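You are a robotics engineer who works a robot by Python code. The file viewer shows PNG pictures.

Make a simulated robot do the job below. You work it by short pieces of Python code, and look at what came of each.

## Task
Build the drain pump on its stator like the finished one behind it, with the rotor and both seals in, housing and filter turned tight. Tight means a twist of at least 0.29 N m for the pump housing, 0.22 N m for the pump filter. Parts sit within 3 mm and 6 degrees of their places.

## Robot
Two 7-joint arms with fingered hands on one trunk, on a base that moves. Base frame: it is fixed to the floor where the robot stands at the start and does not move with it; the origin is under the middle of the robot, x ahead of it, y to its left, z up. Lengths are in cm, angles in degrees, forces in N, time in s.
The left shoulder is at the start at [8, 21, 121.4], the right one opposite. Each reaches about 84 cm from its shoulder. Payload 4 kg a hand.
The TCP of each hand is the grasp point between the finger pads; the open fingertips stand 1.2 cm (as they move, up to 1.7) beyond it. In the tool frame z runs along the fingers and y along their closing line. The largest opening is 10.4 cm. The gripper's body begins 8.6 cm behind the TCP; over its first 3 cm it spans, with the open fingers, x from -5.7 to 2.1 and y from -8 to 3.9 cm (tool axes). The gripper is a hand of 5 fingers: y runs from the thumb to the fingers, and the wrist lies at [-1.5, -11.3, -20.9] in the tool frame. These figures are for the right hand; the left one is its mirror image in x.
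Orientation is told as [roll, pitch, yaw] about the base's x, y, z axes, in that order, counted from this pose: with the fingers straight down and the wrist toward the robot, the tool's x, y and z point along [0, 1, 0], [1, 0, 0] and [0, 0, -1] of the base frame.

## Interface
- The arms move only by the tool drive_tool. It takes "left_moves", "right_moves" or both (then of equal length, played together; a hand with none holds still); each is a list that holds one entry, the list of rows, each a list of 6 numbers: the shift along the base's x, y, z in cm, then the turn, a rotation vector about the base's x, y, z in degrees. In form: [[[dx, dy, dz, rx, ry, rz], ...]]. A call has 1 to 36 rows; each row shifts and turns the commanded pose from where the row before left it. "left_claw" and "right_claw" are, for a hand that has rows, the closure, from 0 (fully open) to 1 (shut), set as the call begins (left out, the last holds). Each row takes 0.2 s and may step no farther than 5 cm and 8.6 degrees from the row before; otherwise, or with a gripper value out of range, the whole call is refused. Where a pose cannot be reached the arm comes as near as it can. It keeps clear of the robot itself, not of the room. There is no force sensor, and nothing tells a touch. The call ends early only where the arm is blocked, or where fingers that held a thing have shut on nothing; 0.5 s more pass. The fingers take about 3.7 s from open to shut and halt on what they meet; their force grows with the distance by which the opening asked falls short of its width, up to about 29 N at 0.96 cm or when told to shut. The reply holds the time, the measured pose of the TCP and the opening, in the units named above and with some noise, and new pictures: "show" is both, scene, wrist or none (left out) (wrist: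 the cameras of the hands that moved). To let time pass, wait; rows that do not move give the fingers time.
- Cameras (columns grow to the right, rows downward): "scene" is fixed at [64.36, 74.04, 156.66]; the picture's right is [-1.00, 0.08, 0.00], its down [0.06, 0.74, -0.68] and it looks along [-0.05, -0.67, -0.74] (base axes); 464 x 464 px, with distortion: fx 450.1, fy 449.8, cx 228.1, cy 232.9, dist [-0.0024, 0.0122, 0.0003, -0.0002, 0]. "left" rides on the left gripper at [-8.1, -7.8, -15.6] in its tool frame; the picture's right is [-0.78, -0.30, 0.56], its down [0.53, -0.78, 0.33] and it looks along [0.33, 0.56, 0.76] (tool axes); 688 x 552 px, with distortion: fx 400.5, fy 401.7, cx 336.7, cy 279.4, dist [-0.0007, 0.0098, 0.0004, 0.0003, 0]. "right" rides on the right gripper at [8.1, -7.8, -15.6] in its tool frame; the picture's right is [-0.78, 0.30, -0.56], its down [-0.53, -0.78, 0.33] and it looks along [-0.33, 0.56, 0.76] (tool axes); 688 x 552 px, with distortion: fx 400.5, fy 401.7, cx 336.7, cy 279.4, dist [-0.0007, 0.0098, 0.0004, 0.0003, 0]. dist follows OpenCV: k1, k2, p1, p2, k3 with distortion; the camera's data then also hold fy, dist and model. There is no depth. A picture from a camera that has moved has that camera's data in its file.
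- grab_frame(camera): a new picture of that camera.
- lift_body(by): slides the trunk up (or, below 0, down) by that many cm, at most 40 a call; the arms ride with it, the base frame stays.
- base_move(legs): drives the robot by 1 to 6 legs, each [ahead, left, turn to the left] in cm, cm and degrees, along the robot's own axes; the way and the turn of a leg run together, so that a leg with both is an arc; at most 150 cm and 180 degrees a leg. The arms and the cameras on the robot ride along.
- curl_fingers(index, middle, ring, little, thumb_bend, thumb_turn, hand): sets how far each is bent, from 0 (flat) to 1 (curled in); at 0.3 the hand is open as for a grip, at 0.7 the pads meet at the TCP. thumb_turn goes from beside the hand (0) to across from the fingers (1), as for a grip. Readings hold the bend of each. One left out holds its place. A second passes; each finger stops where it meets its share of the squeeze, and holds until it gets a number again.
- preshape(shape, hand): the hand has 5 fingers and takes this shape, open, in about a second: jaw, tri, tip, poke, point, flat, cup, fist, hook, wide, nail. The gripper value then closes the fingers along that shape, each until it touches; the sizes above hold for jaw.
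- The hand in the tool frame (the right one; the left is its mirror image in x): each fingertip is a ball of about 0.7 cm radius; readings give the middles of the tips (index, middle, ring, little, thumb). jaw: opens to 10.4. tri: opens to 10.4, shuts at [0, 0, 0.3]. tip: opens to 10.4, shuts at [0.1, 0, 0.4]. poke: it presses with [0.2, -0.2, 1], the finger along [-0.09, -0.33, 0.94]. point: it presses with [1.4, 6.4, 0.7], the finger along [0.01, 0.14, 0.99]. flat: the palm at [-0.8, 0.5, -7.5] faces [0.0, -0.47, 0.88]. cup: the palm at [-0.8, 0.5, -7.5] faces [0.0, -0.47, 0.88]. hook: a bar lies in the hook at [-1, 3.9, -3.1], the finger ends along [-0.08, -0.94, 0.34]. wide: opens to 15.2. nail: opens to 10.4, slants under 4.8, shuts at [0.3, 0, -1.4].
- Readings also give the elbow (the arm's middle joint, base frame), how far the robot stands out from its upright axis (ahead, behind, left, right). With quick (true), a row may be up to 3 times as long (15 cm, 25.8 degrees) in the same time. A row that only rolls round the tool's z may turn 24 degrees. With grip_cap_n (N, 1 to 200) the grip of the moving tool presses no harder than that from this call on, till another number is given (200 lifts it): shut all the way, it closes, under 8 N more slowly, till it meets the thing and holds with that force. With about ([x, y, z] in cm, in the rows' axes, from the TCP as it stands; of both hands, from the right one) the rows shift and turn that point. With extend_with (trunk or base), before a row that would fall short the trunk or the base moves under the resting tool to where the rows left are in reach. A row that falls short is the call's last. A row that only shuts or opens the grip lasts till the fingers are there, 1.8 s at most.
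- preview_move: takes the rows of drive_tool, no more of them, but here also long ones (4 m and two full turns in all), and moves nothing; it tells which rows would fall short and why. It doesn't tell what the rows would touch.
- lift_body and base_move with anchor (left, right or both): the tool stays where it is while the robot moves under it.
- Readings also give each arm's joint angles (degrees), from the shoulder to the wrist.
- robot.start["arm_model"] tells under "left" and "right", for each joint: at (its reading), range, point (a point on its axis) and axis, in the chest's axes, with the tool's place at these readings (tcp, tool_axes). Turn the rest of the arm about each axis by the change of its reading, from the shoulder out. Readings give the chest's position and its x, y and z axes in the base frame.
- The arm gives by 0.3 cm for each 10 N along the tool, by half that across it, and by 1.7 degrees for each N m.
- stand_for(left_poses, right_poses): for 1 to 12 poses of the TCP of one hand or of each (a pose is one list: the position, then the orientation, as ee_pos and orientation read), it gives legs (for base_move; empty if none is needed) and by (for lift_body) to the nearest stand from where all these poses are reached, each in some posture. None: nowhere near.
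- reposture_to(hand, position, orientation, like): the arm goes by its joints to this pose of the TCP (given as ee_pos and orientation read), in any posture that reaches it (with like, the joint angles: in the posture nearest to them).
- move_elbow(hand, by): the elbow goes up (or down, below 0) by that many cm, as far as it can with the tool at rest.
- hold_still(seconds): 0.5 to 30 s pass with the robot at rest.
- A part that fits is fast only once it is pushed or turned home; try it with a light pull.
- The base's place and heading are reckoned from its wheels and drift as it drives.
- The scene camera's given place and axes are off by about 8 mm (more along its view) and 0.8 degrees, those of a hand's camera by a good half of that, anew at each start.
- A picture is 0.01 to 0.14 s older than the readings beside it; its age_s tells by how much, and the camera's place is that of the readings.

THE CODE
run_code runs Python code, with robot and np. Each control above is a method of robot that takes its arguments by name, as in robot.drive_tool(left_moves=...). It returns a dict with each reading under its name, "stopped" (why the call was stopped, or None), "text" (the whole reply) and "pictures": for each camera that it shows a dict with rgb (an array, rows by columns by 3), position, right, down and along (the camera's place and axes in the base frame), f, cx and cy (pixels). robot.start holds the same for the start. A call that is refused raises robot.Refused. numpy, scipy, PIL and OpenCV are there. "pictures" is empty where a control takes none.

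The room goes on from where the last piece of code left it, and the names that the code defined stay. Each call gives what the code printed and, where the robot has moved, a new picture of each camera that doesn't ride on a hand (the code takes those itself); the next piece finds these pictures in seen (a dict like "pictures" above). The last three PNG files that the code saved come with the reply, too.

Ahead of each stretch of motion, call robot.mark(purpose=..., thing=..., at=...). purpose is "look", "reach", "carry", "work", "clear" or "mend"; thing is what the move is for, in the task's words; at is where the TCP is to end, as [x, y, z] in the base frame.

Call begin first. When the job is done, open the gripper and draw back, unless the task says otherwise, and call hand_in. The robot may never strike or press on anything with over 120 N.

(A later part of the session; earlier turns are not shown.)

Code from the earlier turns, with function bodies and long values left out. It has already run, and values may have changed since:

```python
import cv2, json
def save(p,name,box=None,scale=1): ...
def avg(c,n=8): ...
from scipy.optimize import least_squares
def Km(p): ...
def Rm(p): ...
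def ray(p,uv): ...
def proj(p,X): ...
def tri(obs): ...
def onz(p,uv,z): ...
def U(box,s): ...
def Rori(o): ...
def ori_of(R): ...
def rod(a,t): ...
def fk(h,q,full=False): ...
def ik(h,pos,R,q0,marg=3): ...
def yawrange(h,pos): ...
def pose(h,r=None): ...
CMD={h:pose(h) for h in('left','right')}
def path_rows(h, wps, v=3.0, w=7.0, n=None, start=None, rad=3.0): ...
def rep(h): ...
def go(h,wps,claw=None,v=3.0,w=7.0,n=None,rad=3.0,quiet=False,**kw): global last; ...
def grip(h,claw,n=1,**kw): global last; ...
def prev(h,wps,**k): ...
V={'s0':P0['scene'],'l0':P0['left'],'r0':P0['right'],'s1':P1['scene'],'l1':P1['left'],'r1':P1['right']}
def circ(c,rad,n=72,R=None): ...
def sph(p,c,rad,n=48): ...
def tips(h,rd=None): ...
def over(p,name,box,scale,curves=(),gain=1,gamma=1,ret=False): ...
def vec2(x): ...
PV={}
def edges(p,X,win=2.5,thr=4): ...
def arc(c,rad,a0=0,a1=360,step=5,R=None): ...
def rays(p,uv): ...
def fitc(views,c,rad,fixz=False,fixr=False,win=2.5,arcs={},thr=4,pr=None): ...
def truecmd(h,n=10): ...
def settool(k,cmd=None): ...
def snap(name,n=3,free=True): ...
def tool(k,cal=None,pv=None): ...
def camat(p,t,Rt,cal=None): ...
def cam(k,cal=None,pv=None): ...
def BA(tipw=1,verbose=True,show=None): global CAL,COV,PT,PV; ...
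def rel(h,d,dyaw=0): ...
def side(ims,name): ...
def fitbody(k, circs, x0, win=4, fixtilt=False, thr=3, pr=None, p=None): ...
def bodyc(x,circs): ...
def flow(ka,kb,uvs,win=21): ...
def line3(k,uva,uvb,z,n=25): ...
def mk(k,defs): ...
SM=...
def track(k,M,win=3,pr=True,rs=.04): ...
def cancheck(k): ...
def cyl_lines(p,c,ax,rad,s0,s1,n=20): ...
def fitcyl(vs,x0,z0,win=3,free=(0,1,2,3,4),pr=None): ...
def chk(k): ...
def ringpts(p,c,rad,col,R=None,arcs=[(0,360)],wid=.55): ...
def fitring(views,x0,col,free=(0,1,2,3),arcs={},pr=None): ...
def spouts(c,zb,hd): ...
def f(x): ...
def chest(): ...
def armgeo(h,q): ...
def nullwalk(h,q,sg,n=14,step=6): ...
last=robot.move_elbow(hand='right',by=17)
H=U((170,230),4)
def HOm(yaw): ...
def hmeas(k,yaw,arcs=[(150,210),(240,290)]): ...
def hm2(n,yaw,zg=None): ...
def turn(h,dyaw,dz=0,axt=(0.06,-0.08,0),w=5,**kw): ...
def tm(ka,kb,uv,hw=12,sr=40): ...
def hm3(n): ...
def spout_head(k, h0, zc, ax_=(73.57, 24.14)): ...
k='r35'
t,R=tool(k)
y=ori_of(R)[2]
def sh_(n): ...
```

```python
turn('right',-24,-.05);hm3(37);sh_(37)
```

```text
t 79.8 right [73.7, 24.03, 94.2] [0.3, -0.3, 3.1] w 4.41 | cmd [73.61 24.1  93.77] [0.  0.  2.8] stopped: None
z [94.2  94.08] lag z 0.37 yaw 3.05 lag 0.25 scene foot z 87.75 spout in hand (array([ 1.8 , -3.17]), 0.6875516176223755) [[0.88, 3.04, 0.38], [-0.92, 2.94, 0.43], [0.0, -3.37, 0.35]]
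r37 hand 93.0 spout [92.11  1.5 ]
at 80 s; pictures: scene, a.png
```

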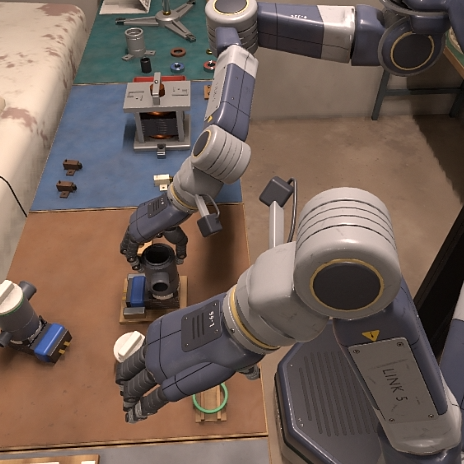

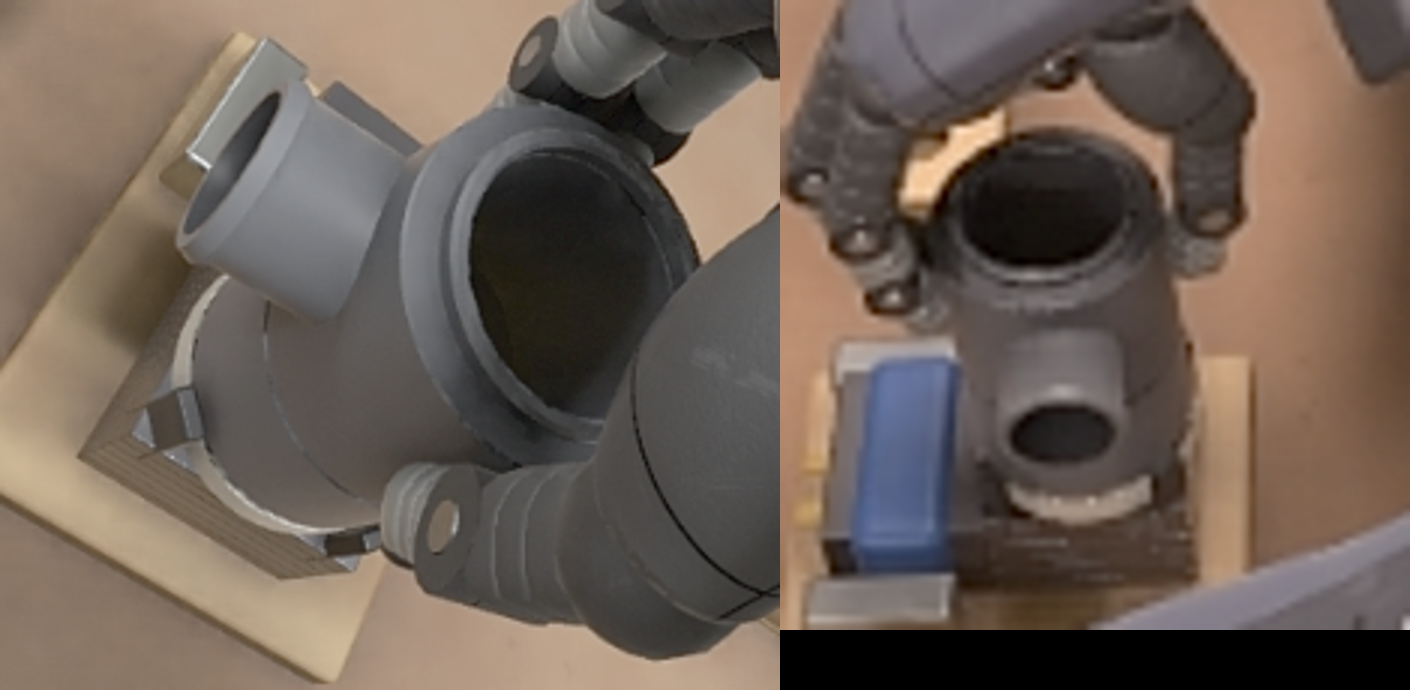

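```python
turn('right',-12,0,w=3);hm3(38);sh_(38)
def sz(n):
    b=fitc(['s%d'%n],[73.57,24.14,96.1],2.06,fixr=True,fixz=True,arcs={'s%d'%n:[(60,200,3)]},win=2);print(n,'scene lip x %.2f z %.2f'%(b[0],96.1-(b[1]-24.14)*1.22))
for n in range(34,39):sz(n)
for k in['r37','r38']:track(k,SM)
```

```text
t 81.2 right [73.68, 24.01, 94.18] [0.2, 0.0, -9.0] w 4.42 | cmd [73.59 24.08 93.77] [ 0.   0.  -9.2] stopped: None
z [94.18 94.07] lag z 0.36 yaw -8.96 lag 0.24 scene foot z 87.74 spout in hand (array([-1.09,  0.8 ]), 0.6963762044906616) [[0.88, 3.04, 0.38], [-0.92, 2.94, 0.43], [0.0, -3.37, 0.35]]
r38 hand 81.0 spout [80.05  1.49]
34 scene lip x 73.66 z 96.40
35 scene lip x 73.68 z 96.32
36 scene lip x 73.65 z 96.30
37 scene lip x 73.69 z 96.24
38 scene lip x 73.41 z 96.24
r37 tool [73.73, 23.976, 93.962] [ 0.23 -0.35  3.05] corr [-0.01 -0.05 -0.18  0.01  0.    0.01] n 116
r38 tool [73.702, 23.95, 93.999] [ 0.22  0.01 -8.96] corr [-0.02 -0.03 -0.13  0.01  0.    0.01] n 100
at 81 s; pictures: scene, a.png
```

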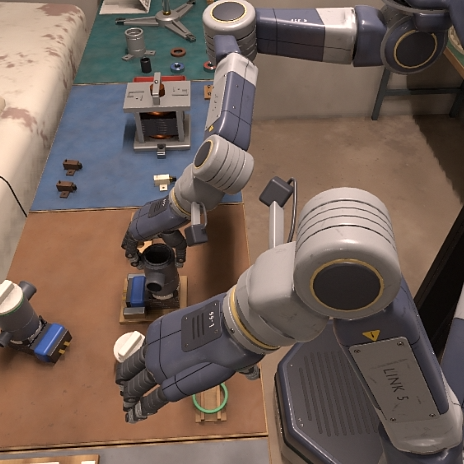

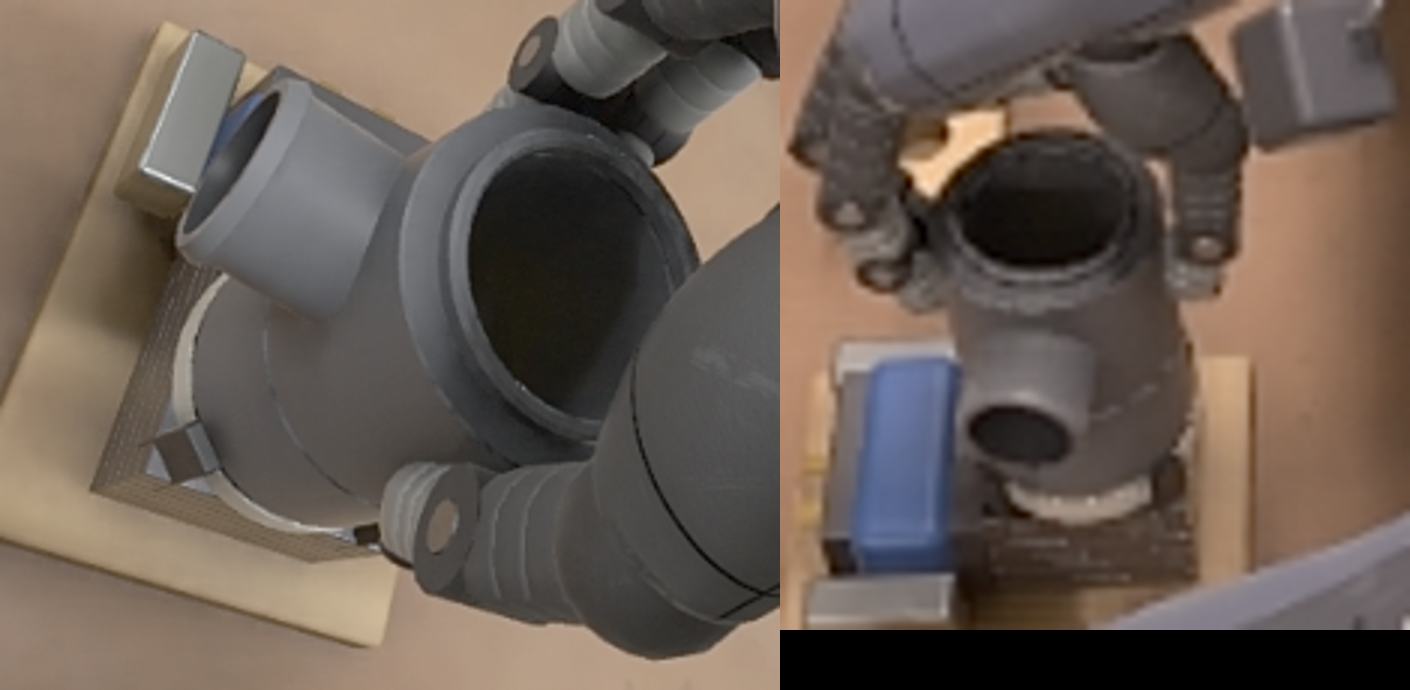

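```python
go('right',[rel('right',[0,0,.65])],n=3);hm3(39);sz(39);track('r39',SM)
print(flow('s38','s39',[(154,286),(158,256),(163,297)],11))
side([over(cam(k),None,(190,310,330,440),5,[],gamma=.6,ret=True) for k in['r38','r39']],'b.png')
```

```text
t 81.9 right [73.67, 24.01, 94.24] [-0.1, 0.1, -9.1] w 4.4 | cmd [73.59 24.08 94.42] [ 0.   0.  -9.2] stopped: None
z [94.24 94.16] lag z -0.22 yaw -9.10 lag 0.10 scene foot z 87.74 spout in hand (array([-1.04,  0.03]), 0.6771343946456909) [[0.83, 3.12, 0.4], [-0.92, 2.94, 0.43], [0.0, -3.37, 0.35]]
39 scene lip x 73.42 z 96.24
r39 tool [73.697, 23.988, 94.042] [-0.03  0.13 -9.1 ] corr [-0.05 -0.04 -0.16  0.01  0.   -0.  ] n 114
[[-0.31 -0.03]
 [-0.47 -0.44]
 [-0.    0.01]]
at 82 s; pictures: scene, a.png, b.png
```

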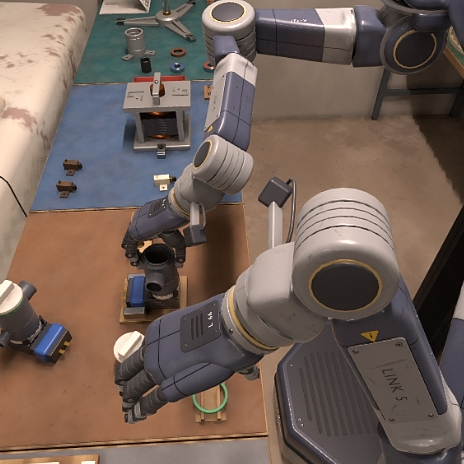

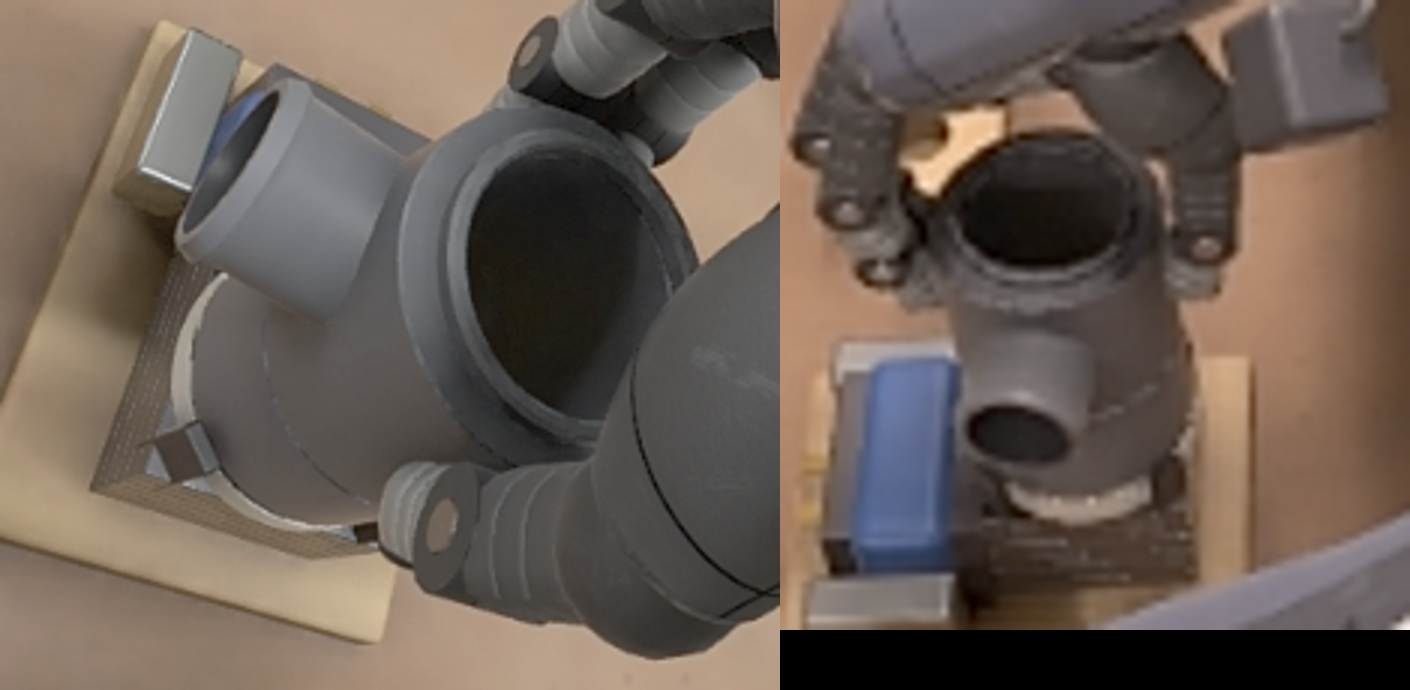

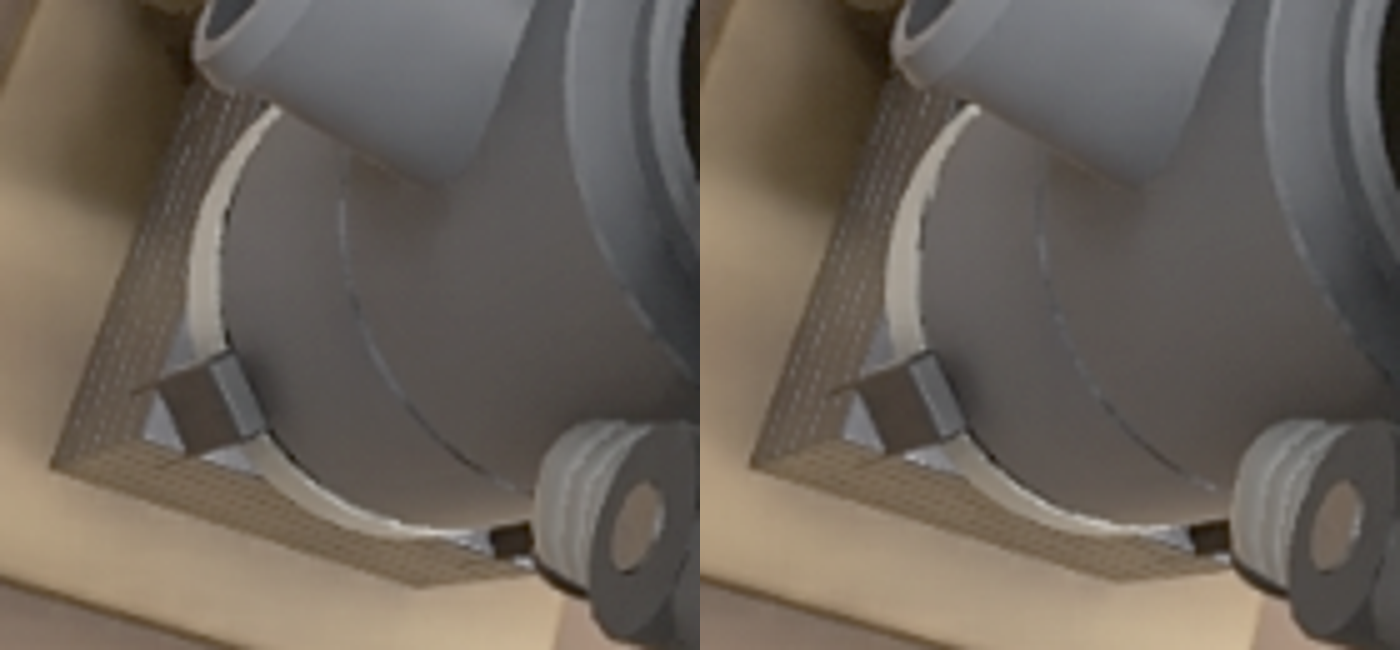

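```python
turn('right',-20,-.55);hm3(40);sh_(40);sz(40);print(last['right_joint angles'],last['right_elbow'],last.get("right joints allow a turn about the tool's z of"))
```

```text
t 83.4 right [73.57, 24.1, 94.09] [0.2, -0.2, -29.1] w 4.4 | cmd [73.56 24.07 93.87] [  0.    0.  -29.2] stopped: None
z [94.09 94.01] lag z 0.18 yaw -29.10 lag 0.10 scene foot z 87.76 spout in hand (array([-0.99,  1.98]), 0.5062175393104553) [[0.83, 3.12, 0.4], [-0.92, 2.94, 0.43], [0.0, -3.37, 0.35]]
r40 hand 60.9 spout [59.97  1.48]
40 scene lip x 73.59 z 96.17
[0.6, 85.4, -97.5, 79.2, 51.5, -94.1, 109.6] [58.78, -1.47, 119.25] [80.0, -190.0]
at 83 s; pictures: scene, a.png
```

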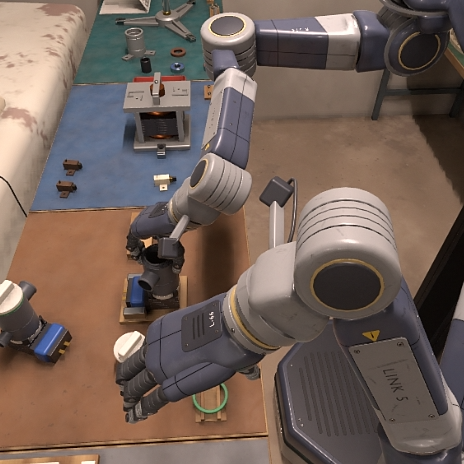

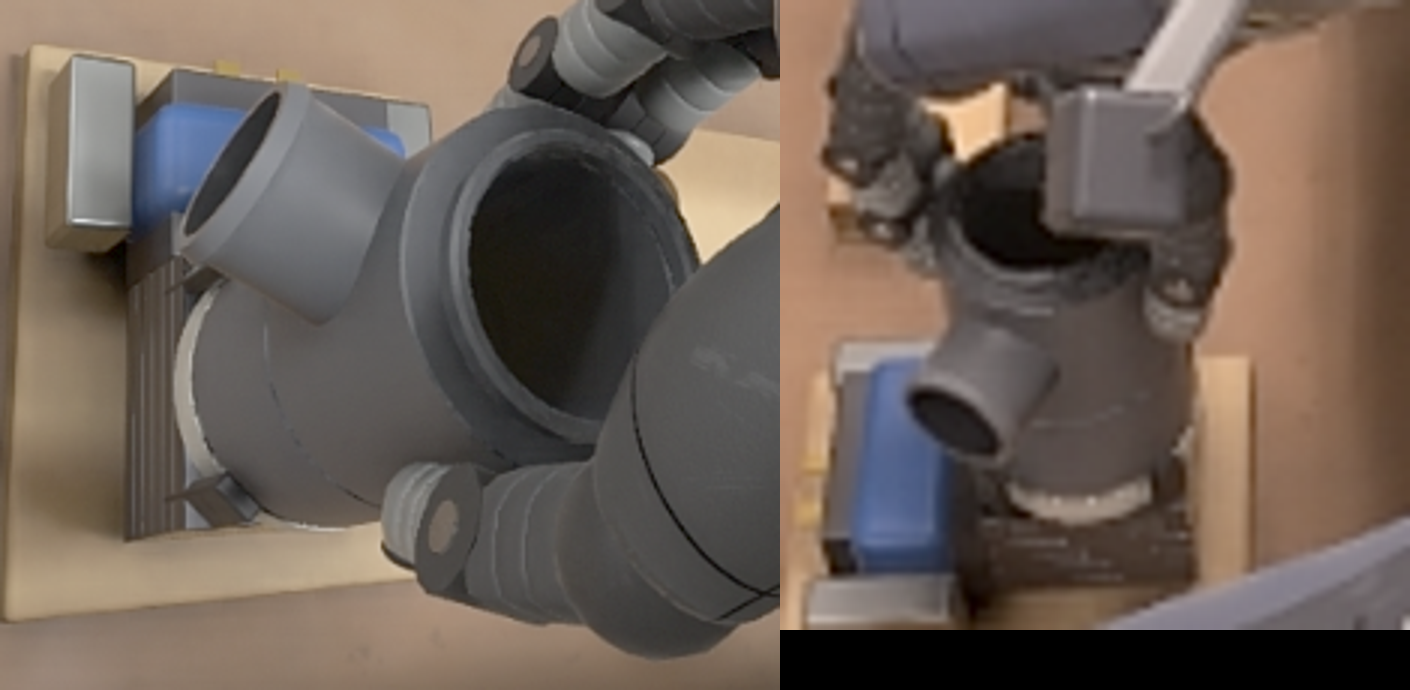

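```python
turn('right',-28,-.06);hm3(41);sh_(41);print(last['right_joint angles'],last['right_elbow'],last.get("right joints allow a turn about the tool's z of"))
```

```text
t 85.0 right [73.67, 24.2, 94.1] [0.0, -0.5, -57.3] w 4.4 | cmd [73.52 24.06 93.81] [  0.    0.  -57.2] stopped: None
z [94.1  94.02] lag z 0.25 yaw -57.31 lag -0.11 scene foot z 87.72 spout in hand (array([ 1.86, -3.26]), 0.5090472102165222) [[0.83, 3.12, 0.4], [-0.92, 2.94, 0.43], [0.0, -3.37, 0.35]]
r41 hand 32.7 spout [31.7   1.47]
[-9.3, 83.0, -93.7, 62.8, 56.2, -107.2, 127.1] [58.78, 3.67, 118.33] [60.0, -220.0]
at 85 s; pictures: scene, a.png
```

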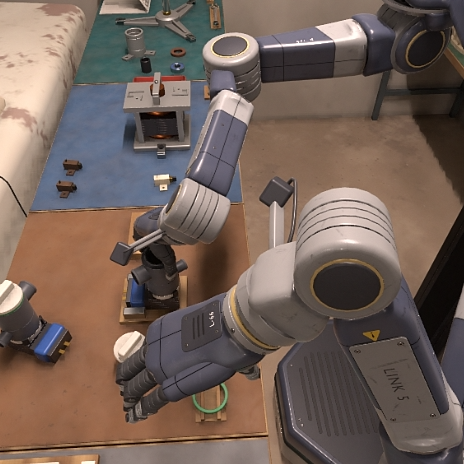

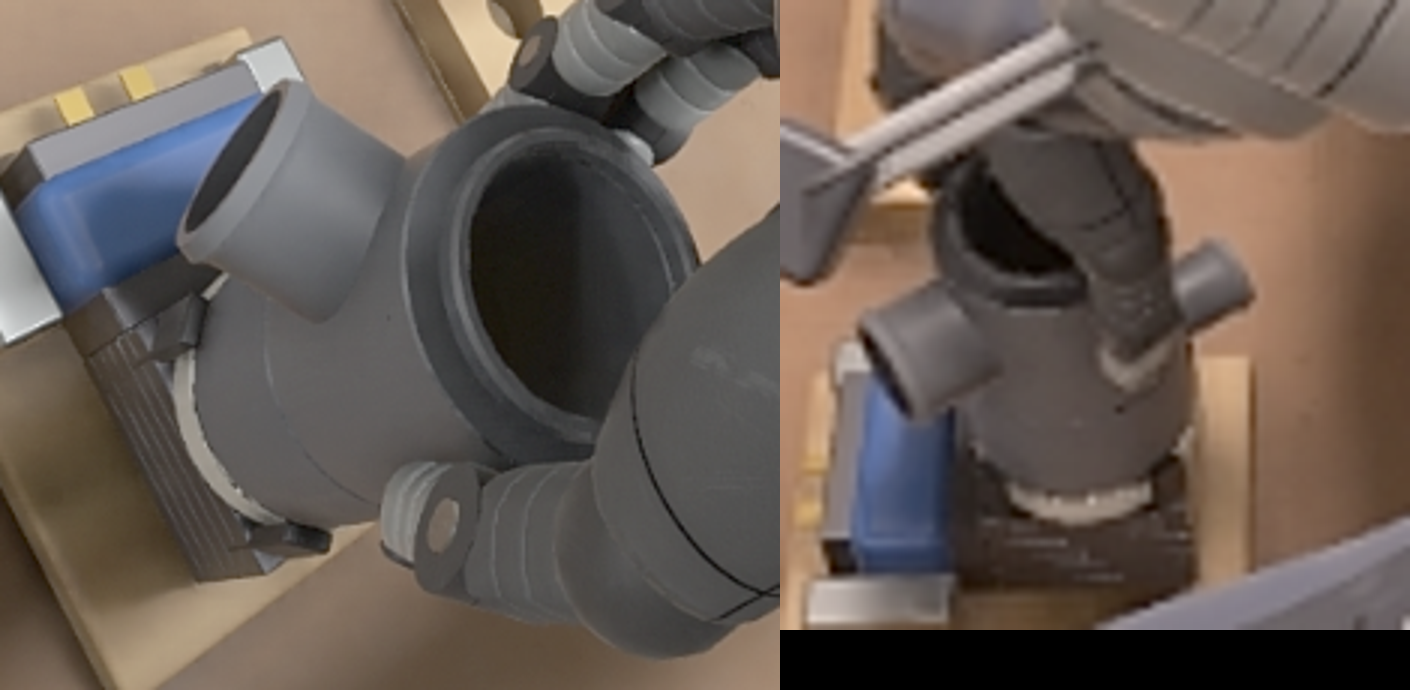

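```python
turn('right',-30,0,axt=(0.02,-0.03,0));hm3(42);sh_(42);print(last['right_joint angles'],last['right_elbow'],last.get("right joints allow a turn about the tool's z of"))
```

```text
t 87.0 right [73.62, 24.22, 94.05] [0.0, -0.2, -87.3] w 4.4 | cmd [73.5  24.06 93.81] [  0.    0.  -87.2] stopped: None
z [94.05 93.86] lag z 0.14 yaw -87.29 lag -0.09 scene foot z 87.76 spout in hand (array([  5.8 , -10.38]), 0.6386785507202148) [[0.83, 3.12, 0.4], [-0.92, 2.94, 0.43], [0.0, -3.37, 0.35]]
r42 hand 2.7 spout [1.68 1.5 ]
[-18.4, 82.2, -88.2, 41.3, 62.0, -116.0, 143.1] [57.76, 8.24, 117.12] [30.0, -250.0]
at 87 s; pictures: scene, a.png
```

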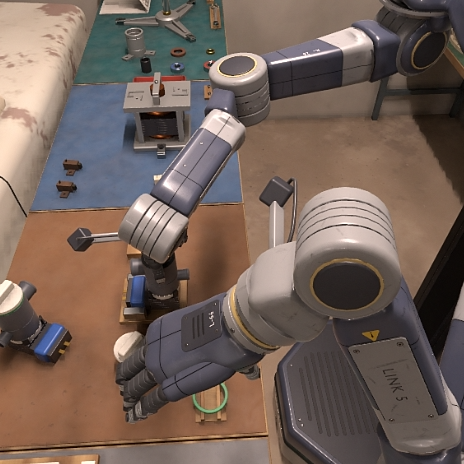

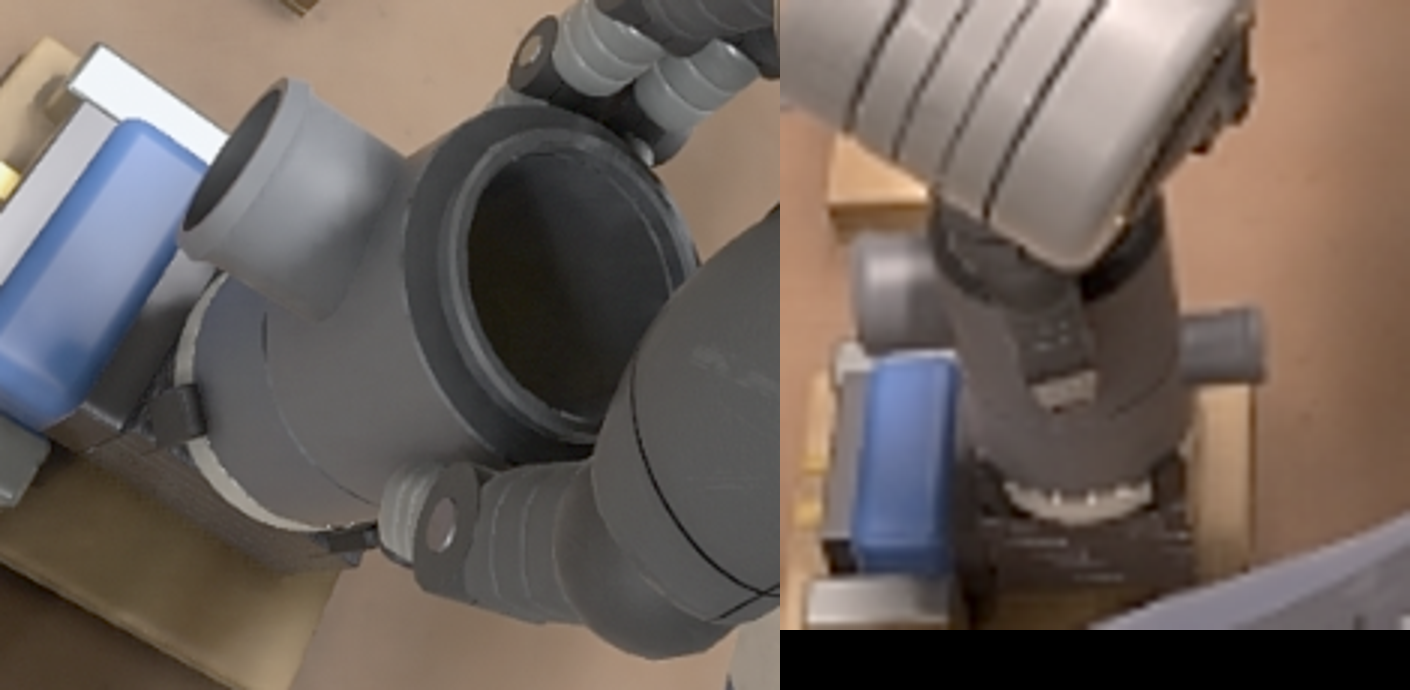

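```python
turn('right',-15,0,axt=(-0.03,-0.03,0),w=4);hm3(43);sh_(43);print(last['right_joint angles'],last['right_elbow'],last.get("right joints allow a turn about the tool's z of"),last['chest position'])
```

```text
t 88.5 right [73.61, 24.17, 93.91] [0.0, -0.4, -102.0] w 4.39 | cmd [73.49 24.06 93.81] [   0.     0.  -102.2] stopped: None
z [93.91 94.  ] lag z 0.14 yaw -102.01 lag 0.19 scene foot z 87.68 spout in hand (array([-1.12,  2.89]), 0.734282910823822) [[0.83, 3.12, 0.4], [-0.92, 2.94, 0.43], [0.0, -3.37, 0.35]]
r43 hand -12.0 spout [-12.3    1.49]
[-23.4, 84.9, -96.4, 28.1, 75.8, -115.7, 150.8] [57.35, 11.12, 119.05] [10.0, -260.0] [21.3, 22.12, 121.42]
at 88 s; pictures: scene, a.png
```

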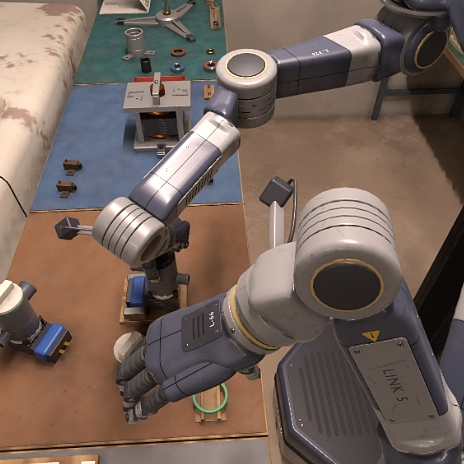

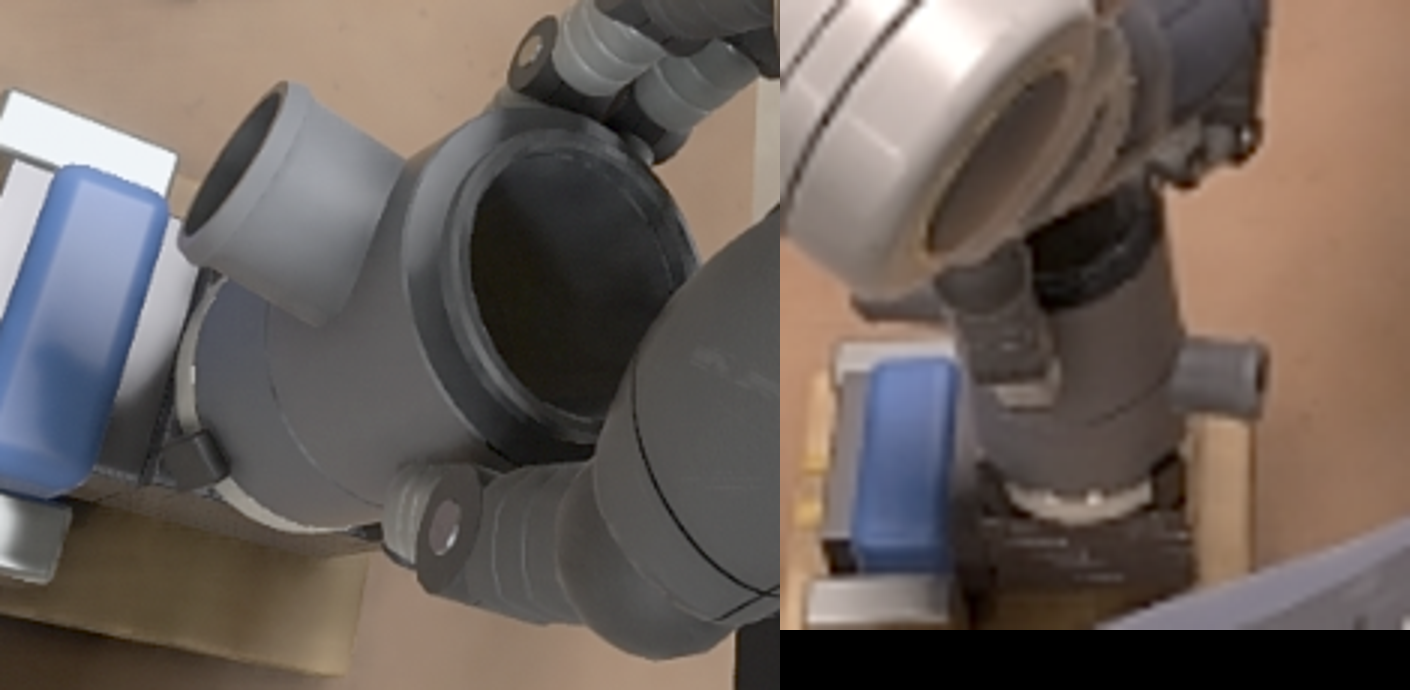

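```python
turn('right',-6,0,axt=(-0.03,-0.03,0),w=2.5);hm3(44);sh_(44);print(last['right_joint angles'],last['right_elbow'],last.get("right joints allow a turn about the tool's z of"),last['chest position'])
```

```text
t 89.8 right [73.64, 24.16, 93.89] [0.2, -0.3, -107.7] w 4.4 | cmd [73.49 24.05 93.81] [   0.     0.  -108.2] stopped: None
z [93.89 93.85] lag z 0.06 yaw -107.67 lag 0.53 scene foot z 87.66 spout in hand (array([-1.93,  8.27]), 0.7146255373954773) [[0.78, 3.12, 0.4], [-0.85, 3.09, 0.41], [-0.13, -3.41, 0.35]]
r44 hand -17.7 spout [-16.     1.49]
[-25.4, 85.8, -101.9, 23.0, 83.2, -115.2, 153.3] [56.88, 12.03, 119.65] [10.0, -160.0] [21.36, 22.16, 121.5]
at 90 s; pictures: scene, a.png
```

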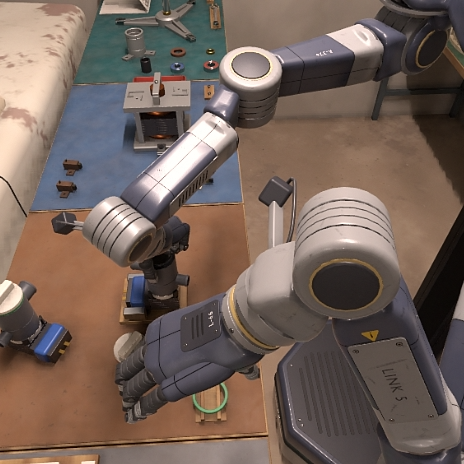

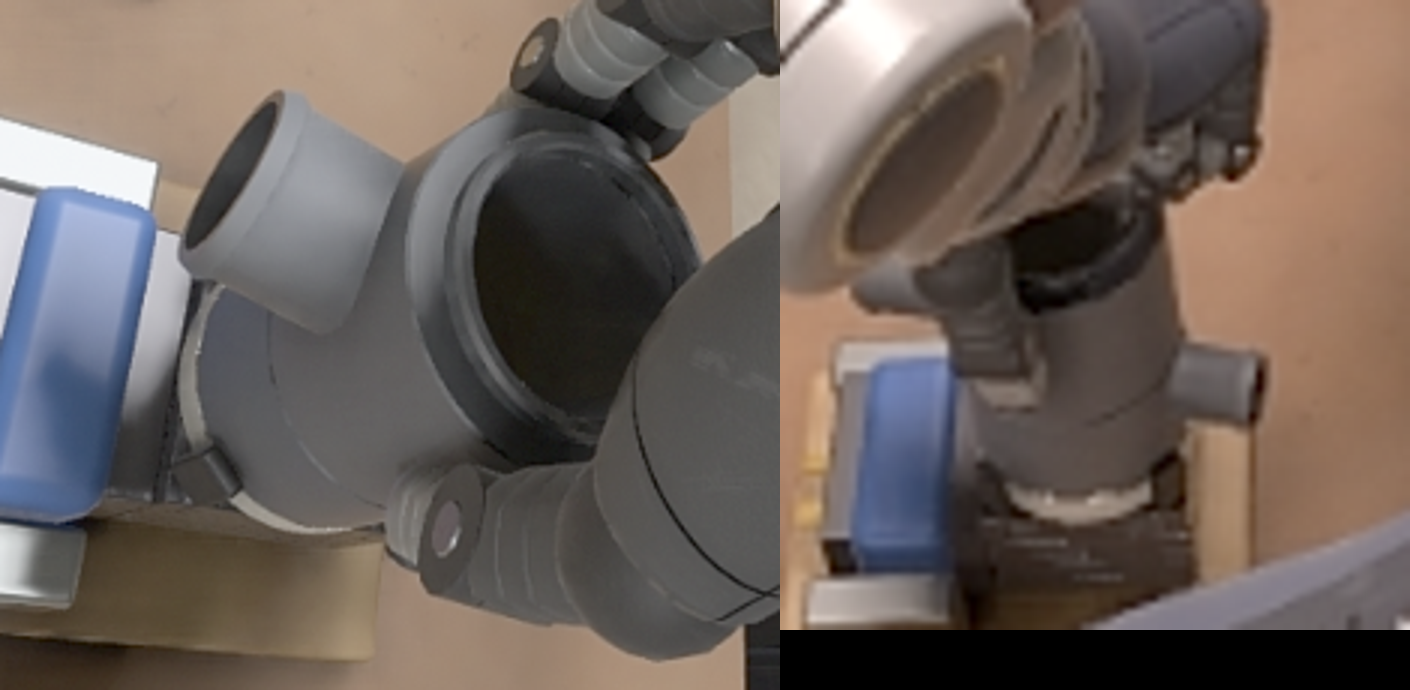

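```python
robot.mark(purpose='mend',thing='pump housing',at=[73.6,24.1,94.1])
turn('right',20,.12,axt=(-0.0,-0.03,0),w=5);hm3(45);sh_(45)
c,R=CMD['right']
prev('right',[([73.6,24.1,94.1],[0,0,-30]),([73.6,24.1,94.9],[0,0,40]),([73.6,24.1,96],[0,0,100]),([73.6,24.1,96],[0,0,143]),([73.6,24.1,94.7],[0,0,143])],w=12)
```

```text
t 91.2 right [73.31, 24.03, 93.89] [0.1, -0.3, -88.6] w 4.38 | cmd [73.5  24.05 93.93] [  0.    0.  -88.2] stopped: None
z [93.89 93.93] lag z -0.02 yaw -88.64 lag -0.44 scene foot z 87.78 spout in hand (array([  3.75, -11.13]), 0.7038090825080872) [[0.65, 3.08, 0.38], [-0.85, 2.93, 0.43], [0.26, -3.38, 0.35]]
r45 hand 1.4 spout [1.79 1.18]
every row is in reach
right fingertips at the last pose, as now bent (base frame): [[70.7, 25.4, 94.3], [71.7, 26.6, 94.3], [75.5, 25.8, 101.2], [76.3, 26.7, 101.8], [76.1, 21.8, 94.4]]
at 91 s; pictures: scene, a.png
```

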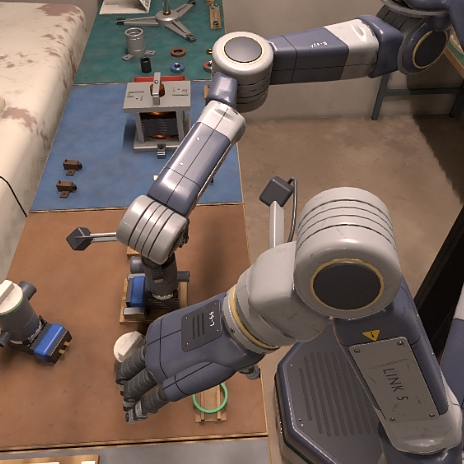

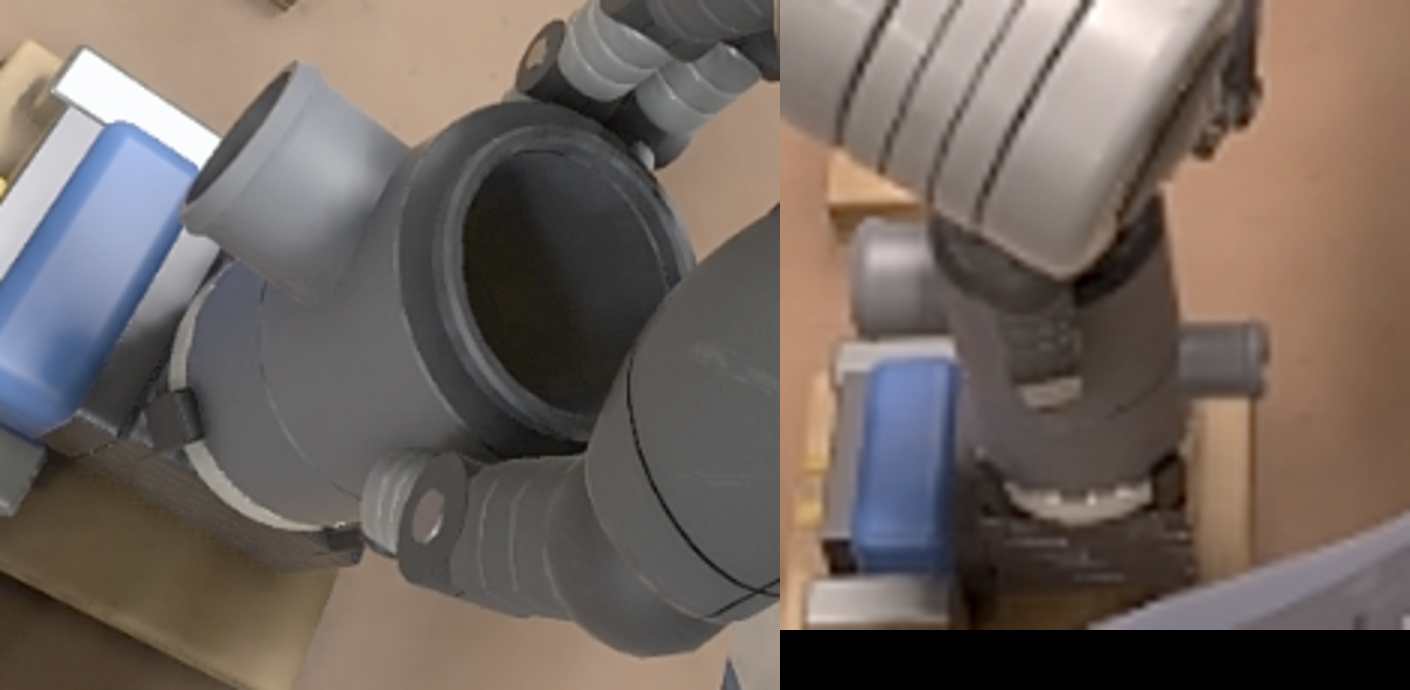

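```python
def sh_(n,off=90):
    k='r%d'%n;t,R=tool(k);y=ori_of(R)[2];rs=[spout_head(k,y+off+o,t[2]-.7,(t+R@[.06,-.1,0])[:2]) for o in(-8,-4,0,4,8)]
    print(k,'hand',round(y+off,1),'spout',[r_.round(1).tolist() for r_ in rs if abs(r_[1]-1.49)<.04])
sh_(45)
turn('right',30,.06,axt=(0.0,-0.03,0),w=6);hm3(46);sh_(46)
```

```text
r45 hand 1.4 spout [[-3.6, 1.5], [-3.6, 1.5], [-3.6, 1.5]]
t 92.9 right [73.48, 23.99, 94.03] [-0.1, -0.2, -58.4] w 4.37 | cmd [73.51 24.06 93.99] [  0.    0.  -58.2] stopped: None
z [94.03 93.92] lag z -0.02 yaw -58.41 lag -0.21 scene foot z 87.74 spout in hand (array([ 1.95, -3.04]), 0.5089308023452759) [[0.82, 3.06, 0.37], [-0.85, 2.93, 0.43], [-0.02, -3.45, 0.23]]
r46 hand 31.6 spout [[30.3, 1.5], [30.3, 1.5]]
at 93 s; pictures: scene, a.png
```

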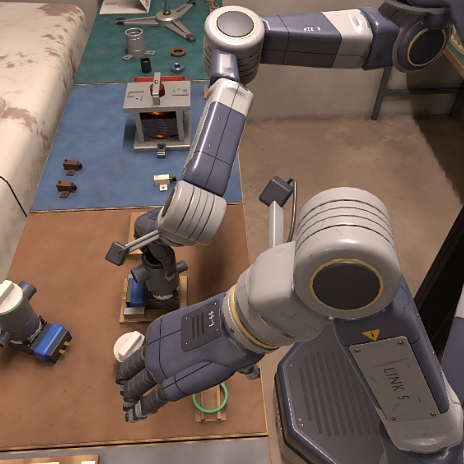

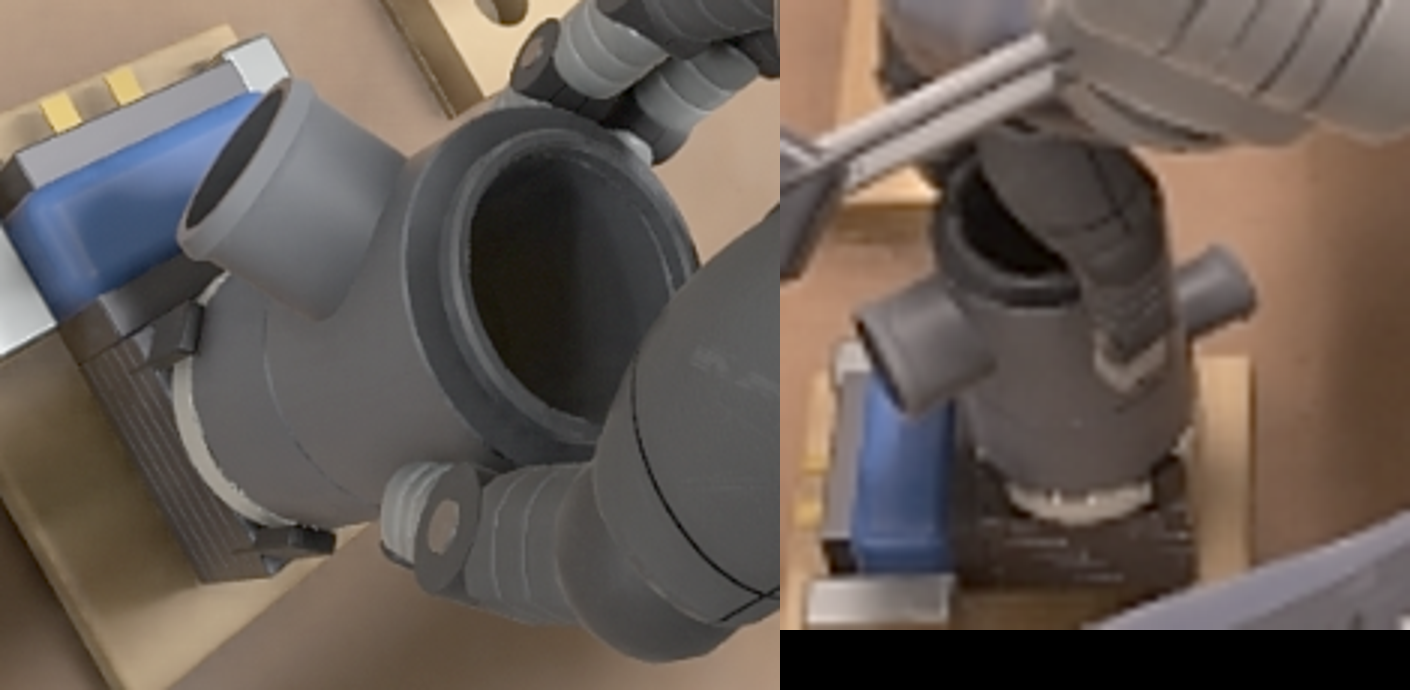

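```python
go('right',[([73.56,24.07,94.05],[0,0,-20]),([73.63,24.12,94.1],[0,0,20])],w=7.8,rad=.01)
snap('r47',free=False);sh_(47)
grip('right',0.3)
go('right',[([73.60,24.08,94.9],[0,0,-33])],w=7.8)
snap('r48');snap('s48');print(spout_head('r48',109,93.4))
side([over(cam('r48'),None,(170,240,470,520),3,[],gamma=.6,ret=True),over(cam('s48'),None,(120,225,210,315),6,[],gamma=.7,ret=True)],'a.png')
fitc(['r48'],[73.57,24.14,95.68],2.89,fixr=True,arcs={'r48':[(-70,160,3)]},pr='shoulder');print(tool('r48')[0])
```

```text
t 95.5 right [73.63, 24.17, 94.28] [-0.2, -0.5, 19.8] w 4.36 | cmd [73.63 24.12 94.1 ] [ 0.  0. 20.] stopped: None
r47 hand 109.8 spout [[108.6, 1.5], [108.6, 1.5], [108.6, 1.5]]
t 97.0 right [73.56, 24.19, 94.11] [0.2, 0.0, 19.9] w 7.31 | cmd [73.63 24.12 94.1 ] [ 0.  0. 20.] stopped: None
[[0.96, 4.43, 0.44], [-0.87, 4.37, 0.38], [-2.51, -0.7, -5.79], [-3.74, -0.83, -6.36], [-0.08, -4.47, 0.28]] [0.42, 0.42, 0.97, 0.98, 0.42, 0.99]
t 99.0 right [73.72, 24.18, 94.92] [-0.2, -0.2, -33.2] w 7.31 | cmd [73.6  24.08 94.9 ] [  0.   0. -33.] stopped: None
[107.7    1.48]
shoulder ['r48'] [73.615, 24.161, 95.807, 2.89] n 57 med px 0.12
[73.66 24.11 94.89]
at 99 s; pictures: scene, a.png
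```

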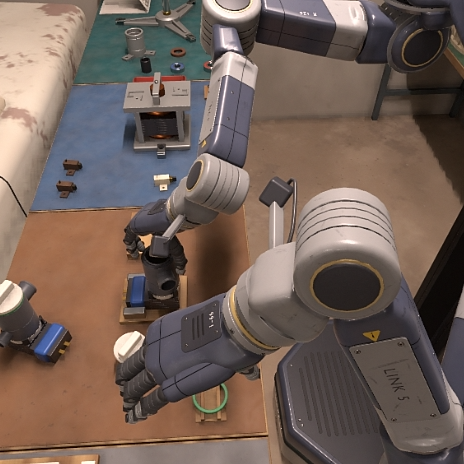

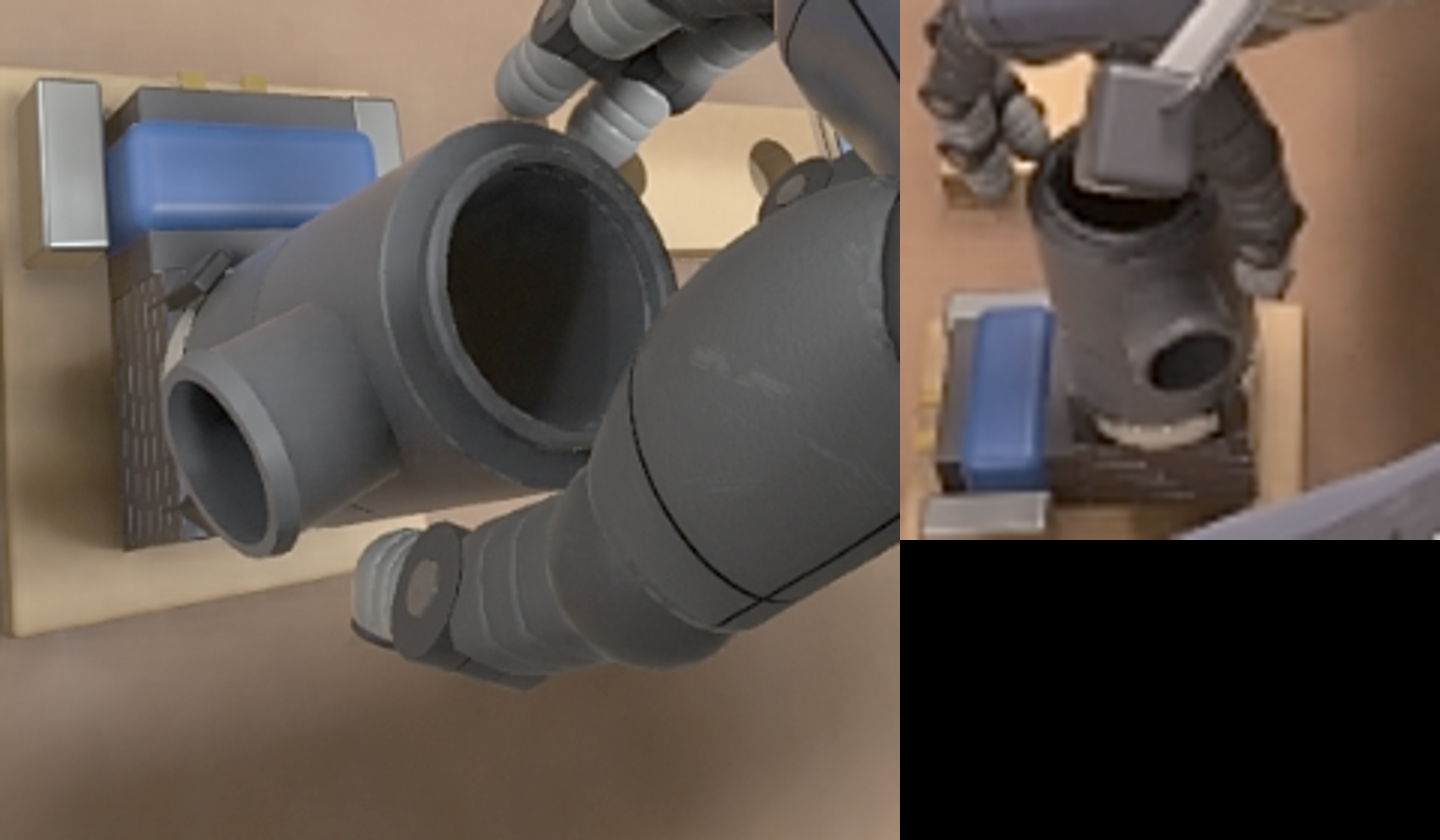

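```python
grip('right',1.0,grip_cap_n=25)
snap('r49',free=False);t,R=tool('r49');x=fitc(['r49'],[73.6,24.14,95.75],2.89,fixr=True,arcs={'r49':[(-70,160,3)]},pr='shoulder');AXT=(x[:3]-t)@R;print(AXT)
def sh_(n,off=141.5):
    k='r%d'%n;t,R=tool(k);y=ori_of(R)[2];x=fitc([k],t+R@AXT,2.89,fixr=True,arcs={k:[(y-40,y+190,3)]});rs=[spout_head(k,y+off+o,x[2]-2.3,x[:2]) for o in(-6,0,6)]
    print(k,'hand yaw',round(y,2),'lag %.2f'%(y-ori_of(CMD['right'][1])[2]),'lag z %.2f'%(t[2]-CMD['right'][0][2]),'shoulder',x[:3],(x[:3]-t)@R,'spout',[r_.round(2).tolist() for r_ in rs if abs(r_[1]-1.49)<.06])
sh_(49)
go('right',[([73.63,24.1,95.05],[0,0,10]),([73.63,24.18,95.3],[0,0,50])],w=7.5,rad=.01)
snap('r50',free=False);sh_(50)
go('right',[rel('right',[0,0,.35])],n=2)
snap('r51',free=False);snap('s51');sh_(51)
side([over(cam('r51'),None,(170,240,430,470),3,[],gamma=.6,ret=True),over(cam('s51'),None,(120,225,210,315),7,[],gamma=.7,ret=True)],'a.png')
```

```text
t 101.2 right [73.77, 24.14, 94.9] [-0.2, -0.1, -33.1] w 4.39 | cmd [73.6  24.08 94.9 ] [  0.   0. -33.] stopped: None
[[0.85, 3.12, 0.44], [-0.98, 3.15, 0.46], [-2.45, -0.69, -6.24], [-3.57, -0.8, -6.82], [0.02, -3.32, 0.33]] [0.52, 0.52, 1.0, 1.0, 0.55, 1.0]
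shoulder ['r49'] [73.708, 24.135, 95.766, 2.89] n 54 med px 0.11
[ 0.02 -0.04 -0.91]
r49 hand yaw -33.08 lag -0.08 lag z -0.04 shoulder [73.81 23.9  95.5 ] [-0.12  0.17 -0.64] spout [[109.28, 1.5]]
t 104.3 right [73.82, 24.15, 95.44] [0.2, -0.2, 49.8] w 4.33 | cmd [73.63 24.18 95.3 ] [ 0.  0. 50.] stopped: None
r50 hand yaw 49.75 lag -0.25 lag z 0.07 shoulder [73.75 24.08 96.23] [ 0.03 -0.04 -0.86] spout [[192.41, 1.51], [192.41, 1.51]]
t 105.9 right [73.57, 24.02, 95.59] [0.3, -0.1, 49.7] w 4.36 | cmd [73.63 24.18 95.65] [ 0.  0. 50.] stopped: None
r51 hand yaw 49.7 lag -0.30 lag z -0.12 shoulder [73.62 24.09 96.34] [ 0.04 -0.02 -0.82] spout [[191.67, 1.51]]
at 106 s; pictures: scene, a.png
```

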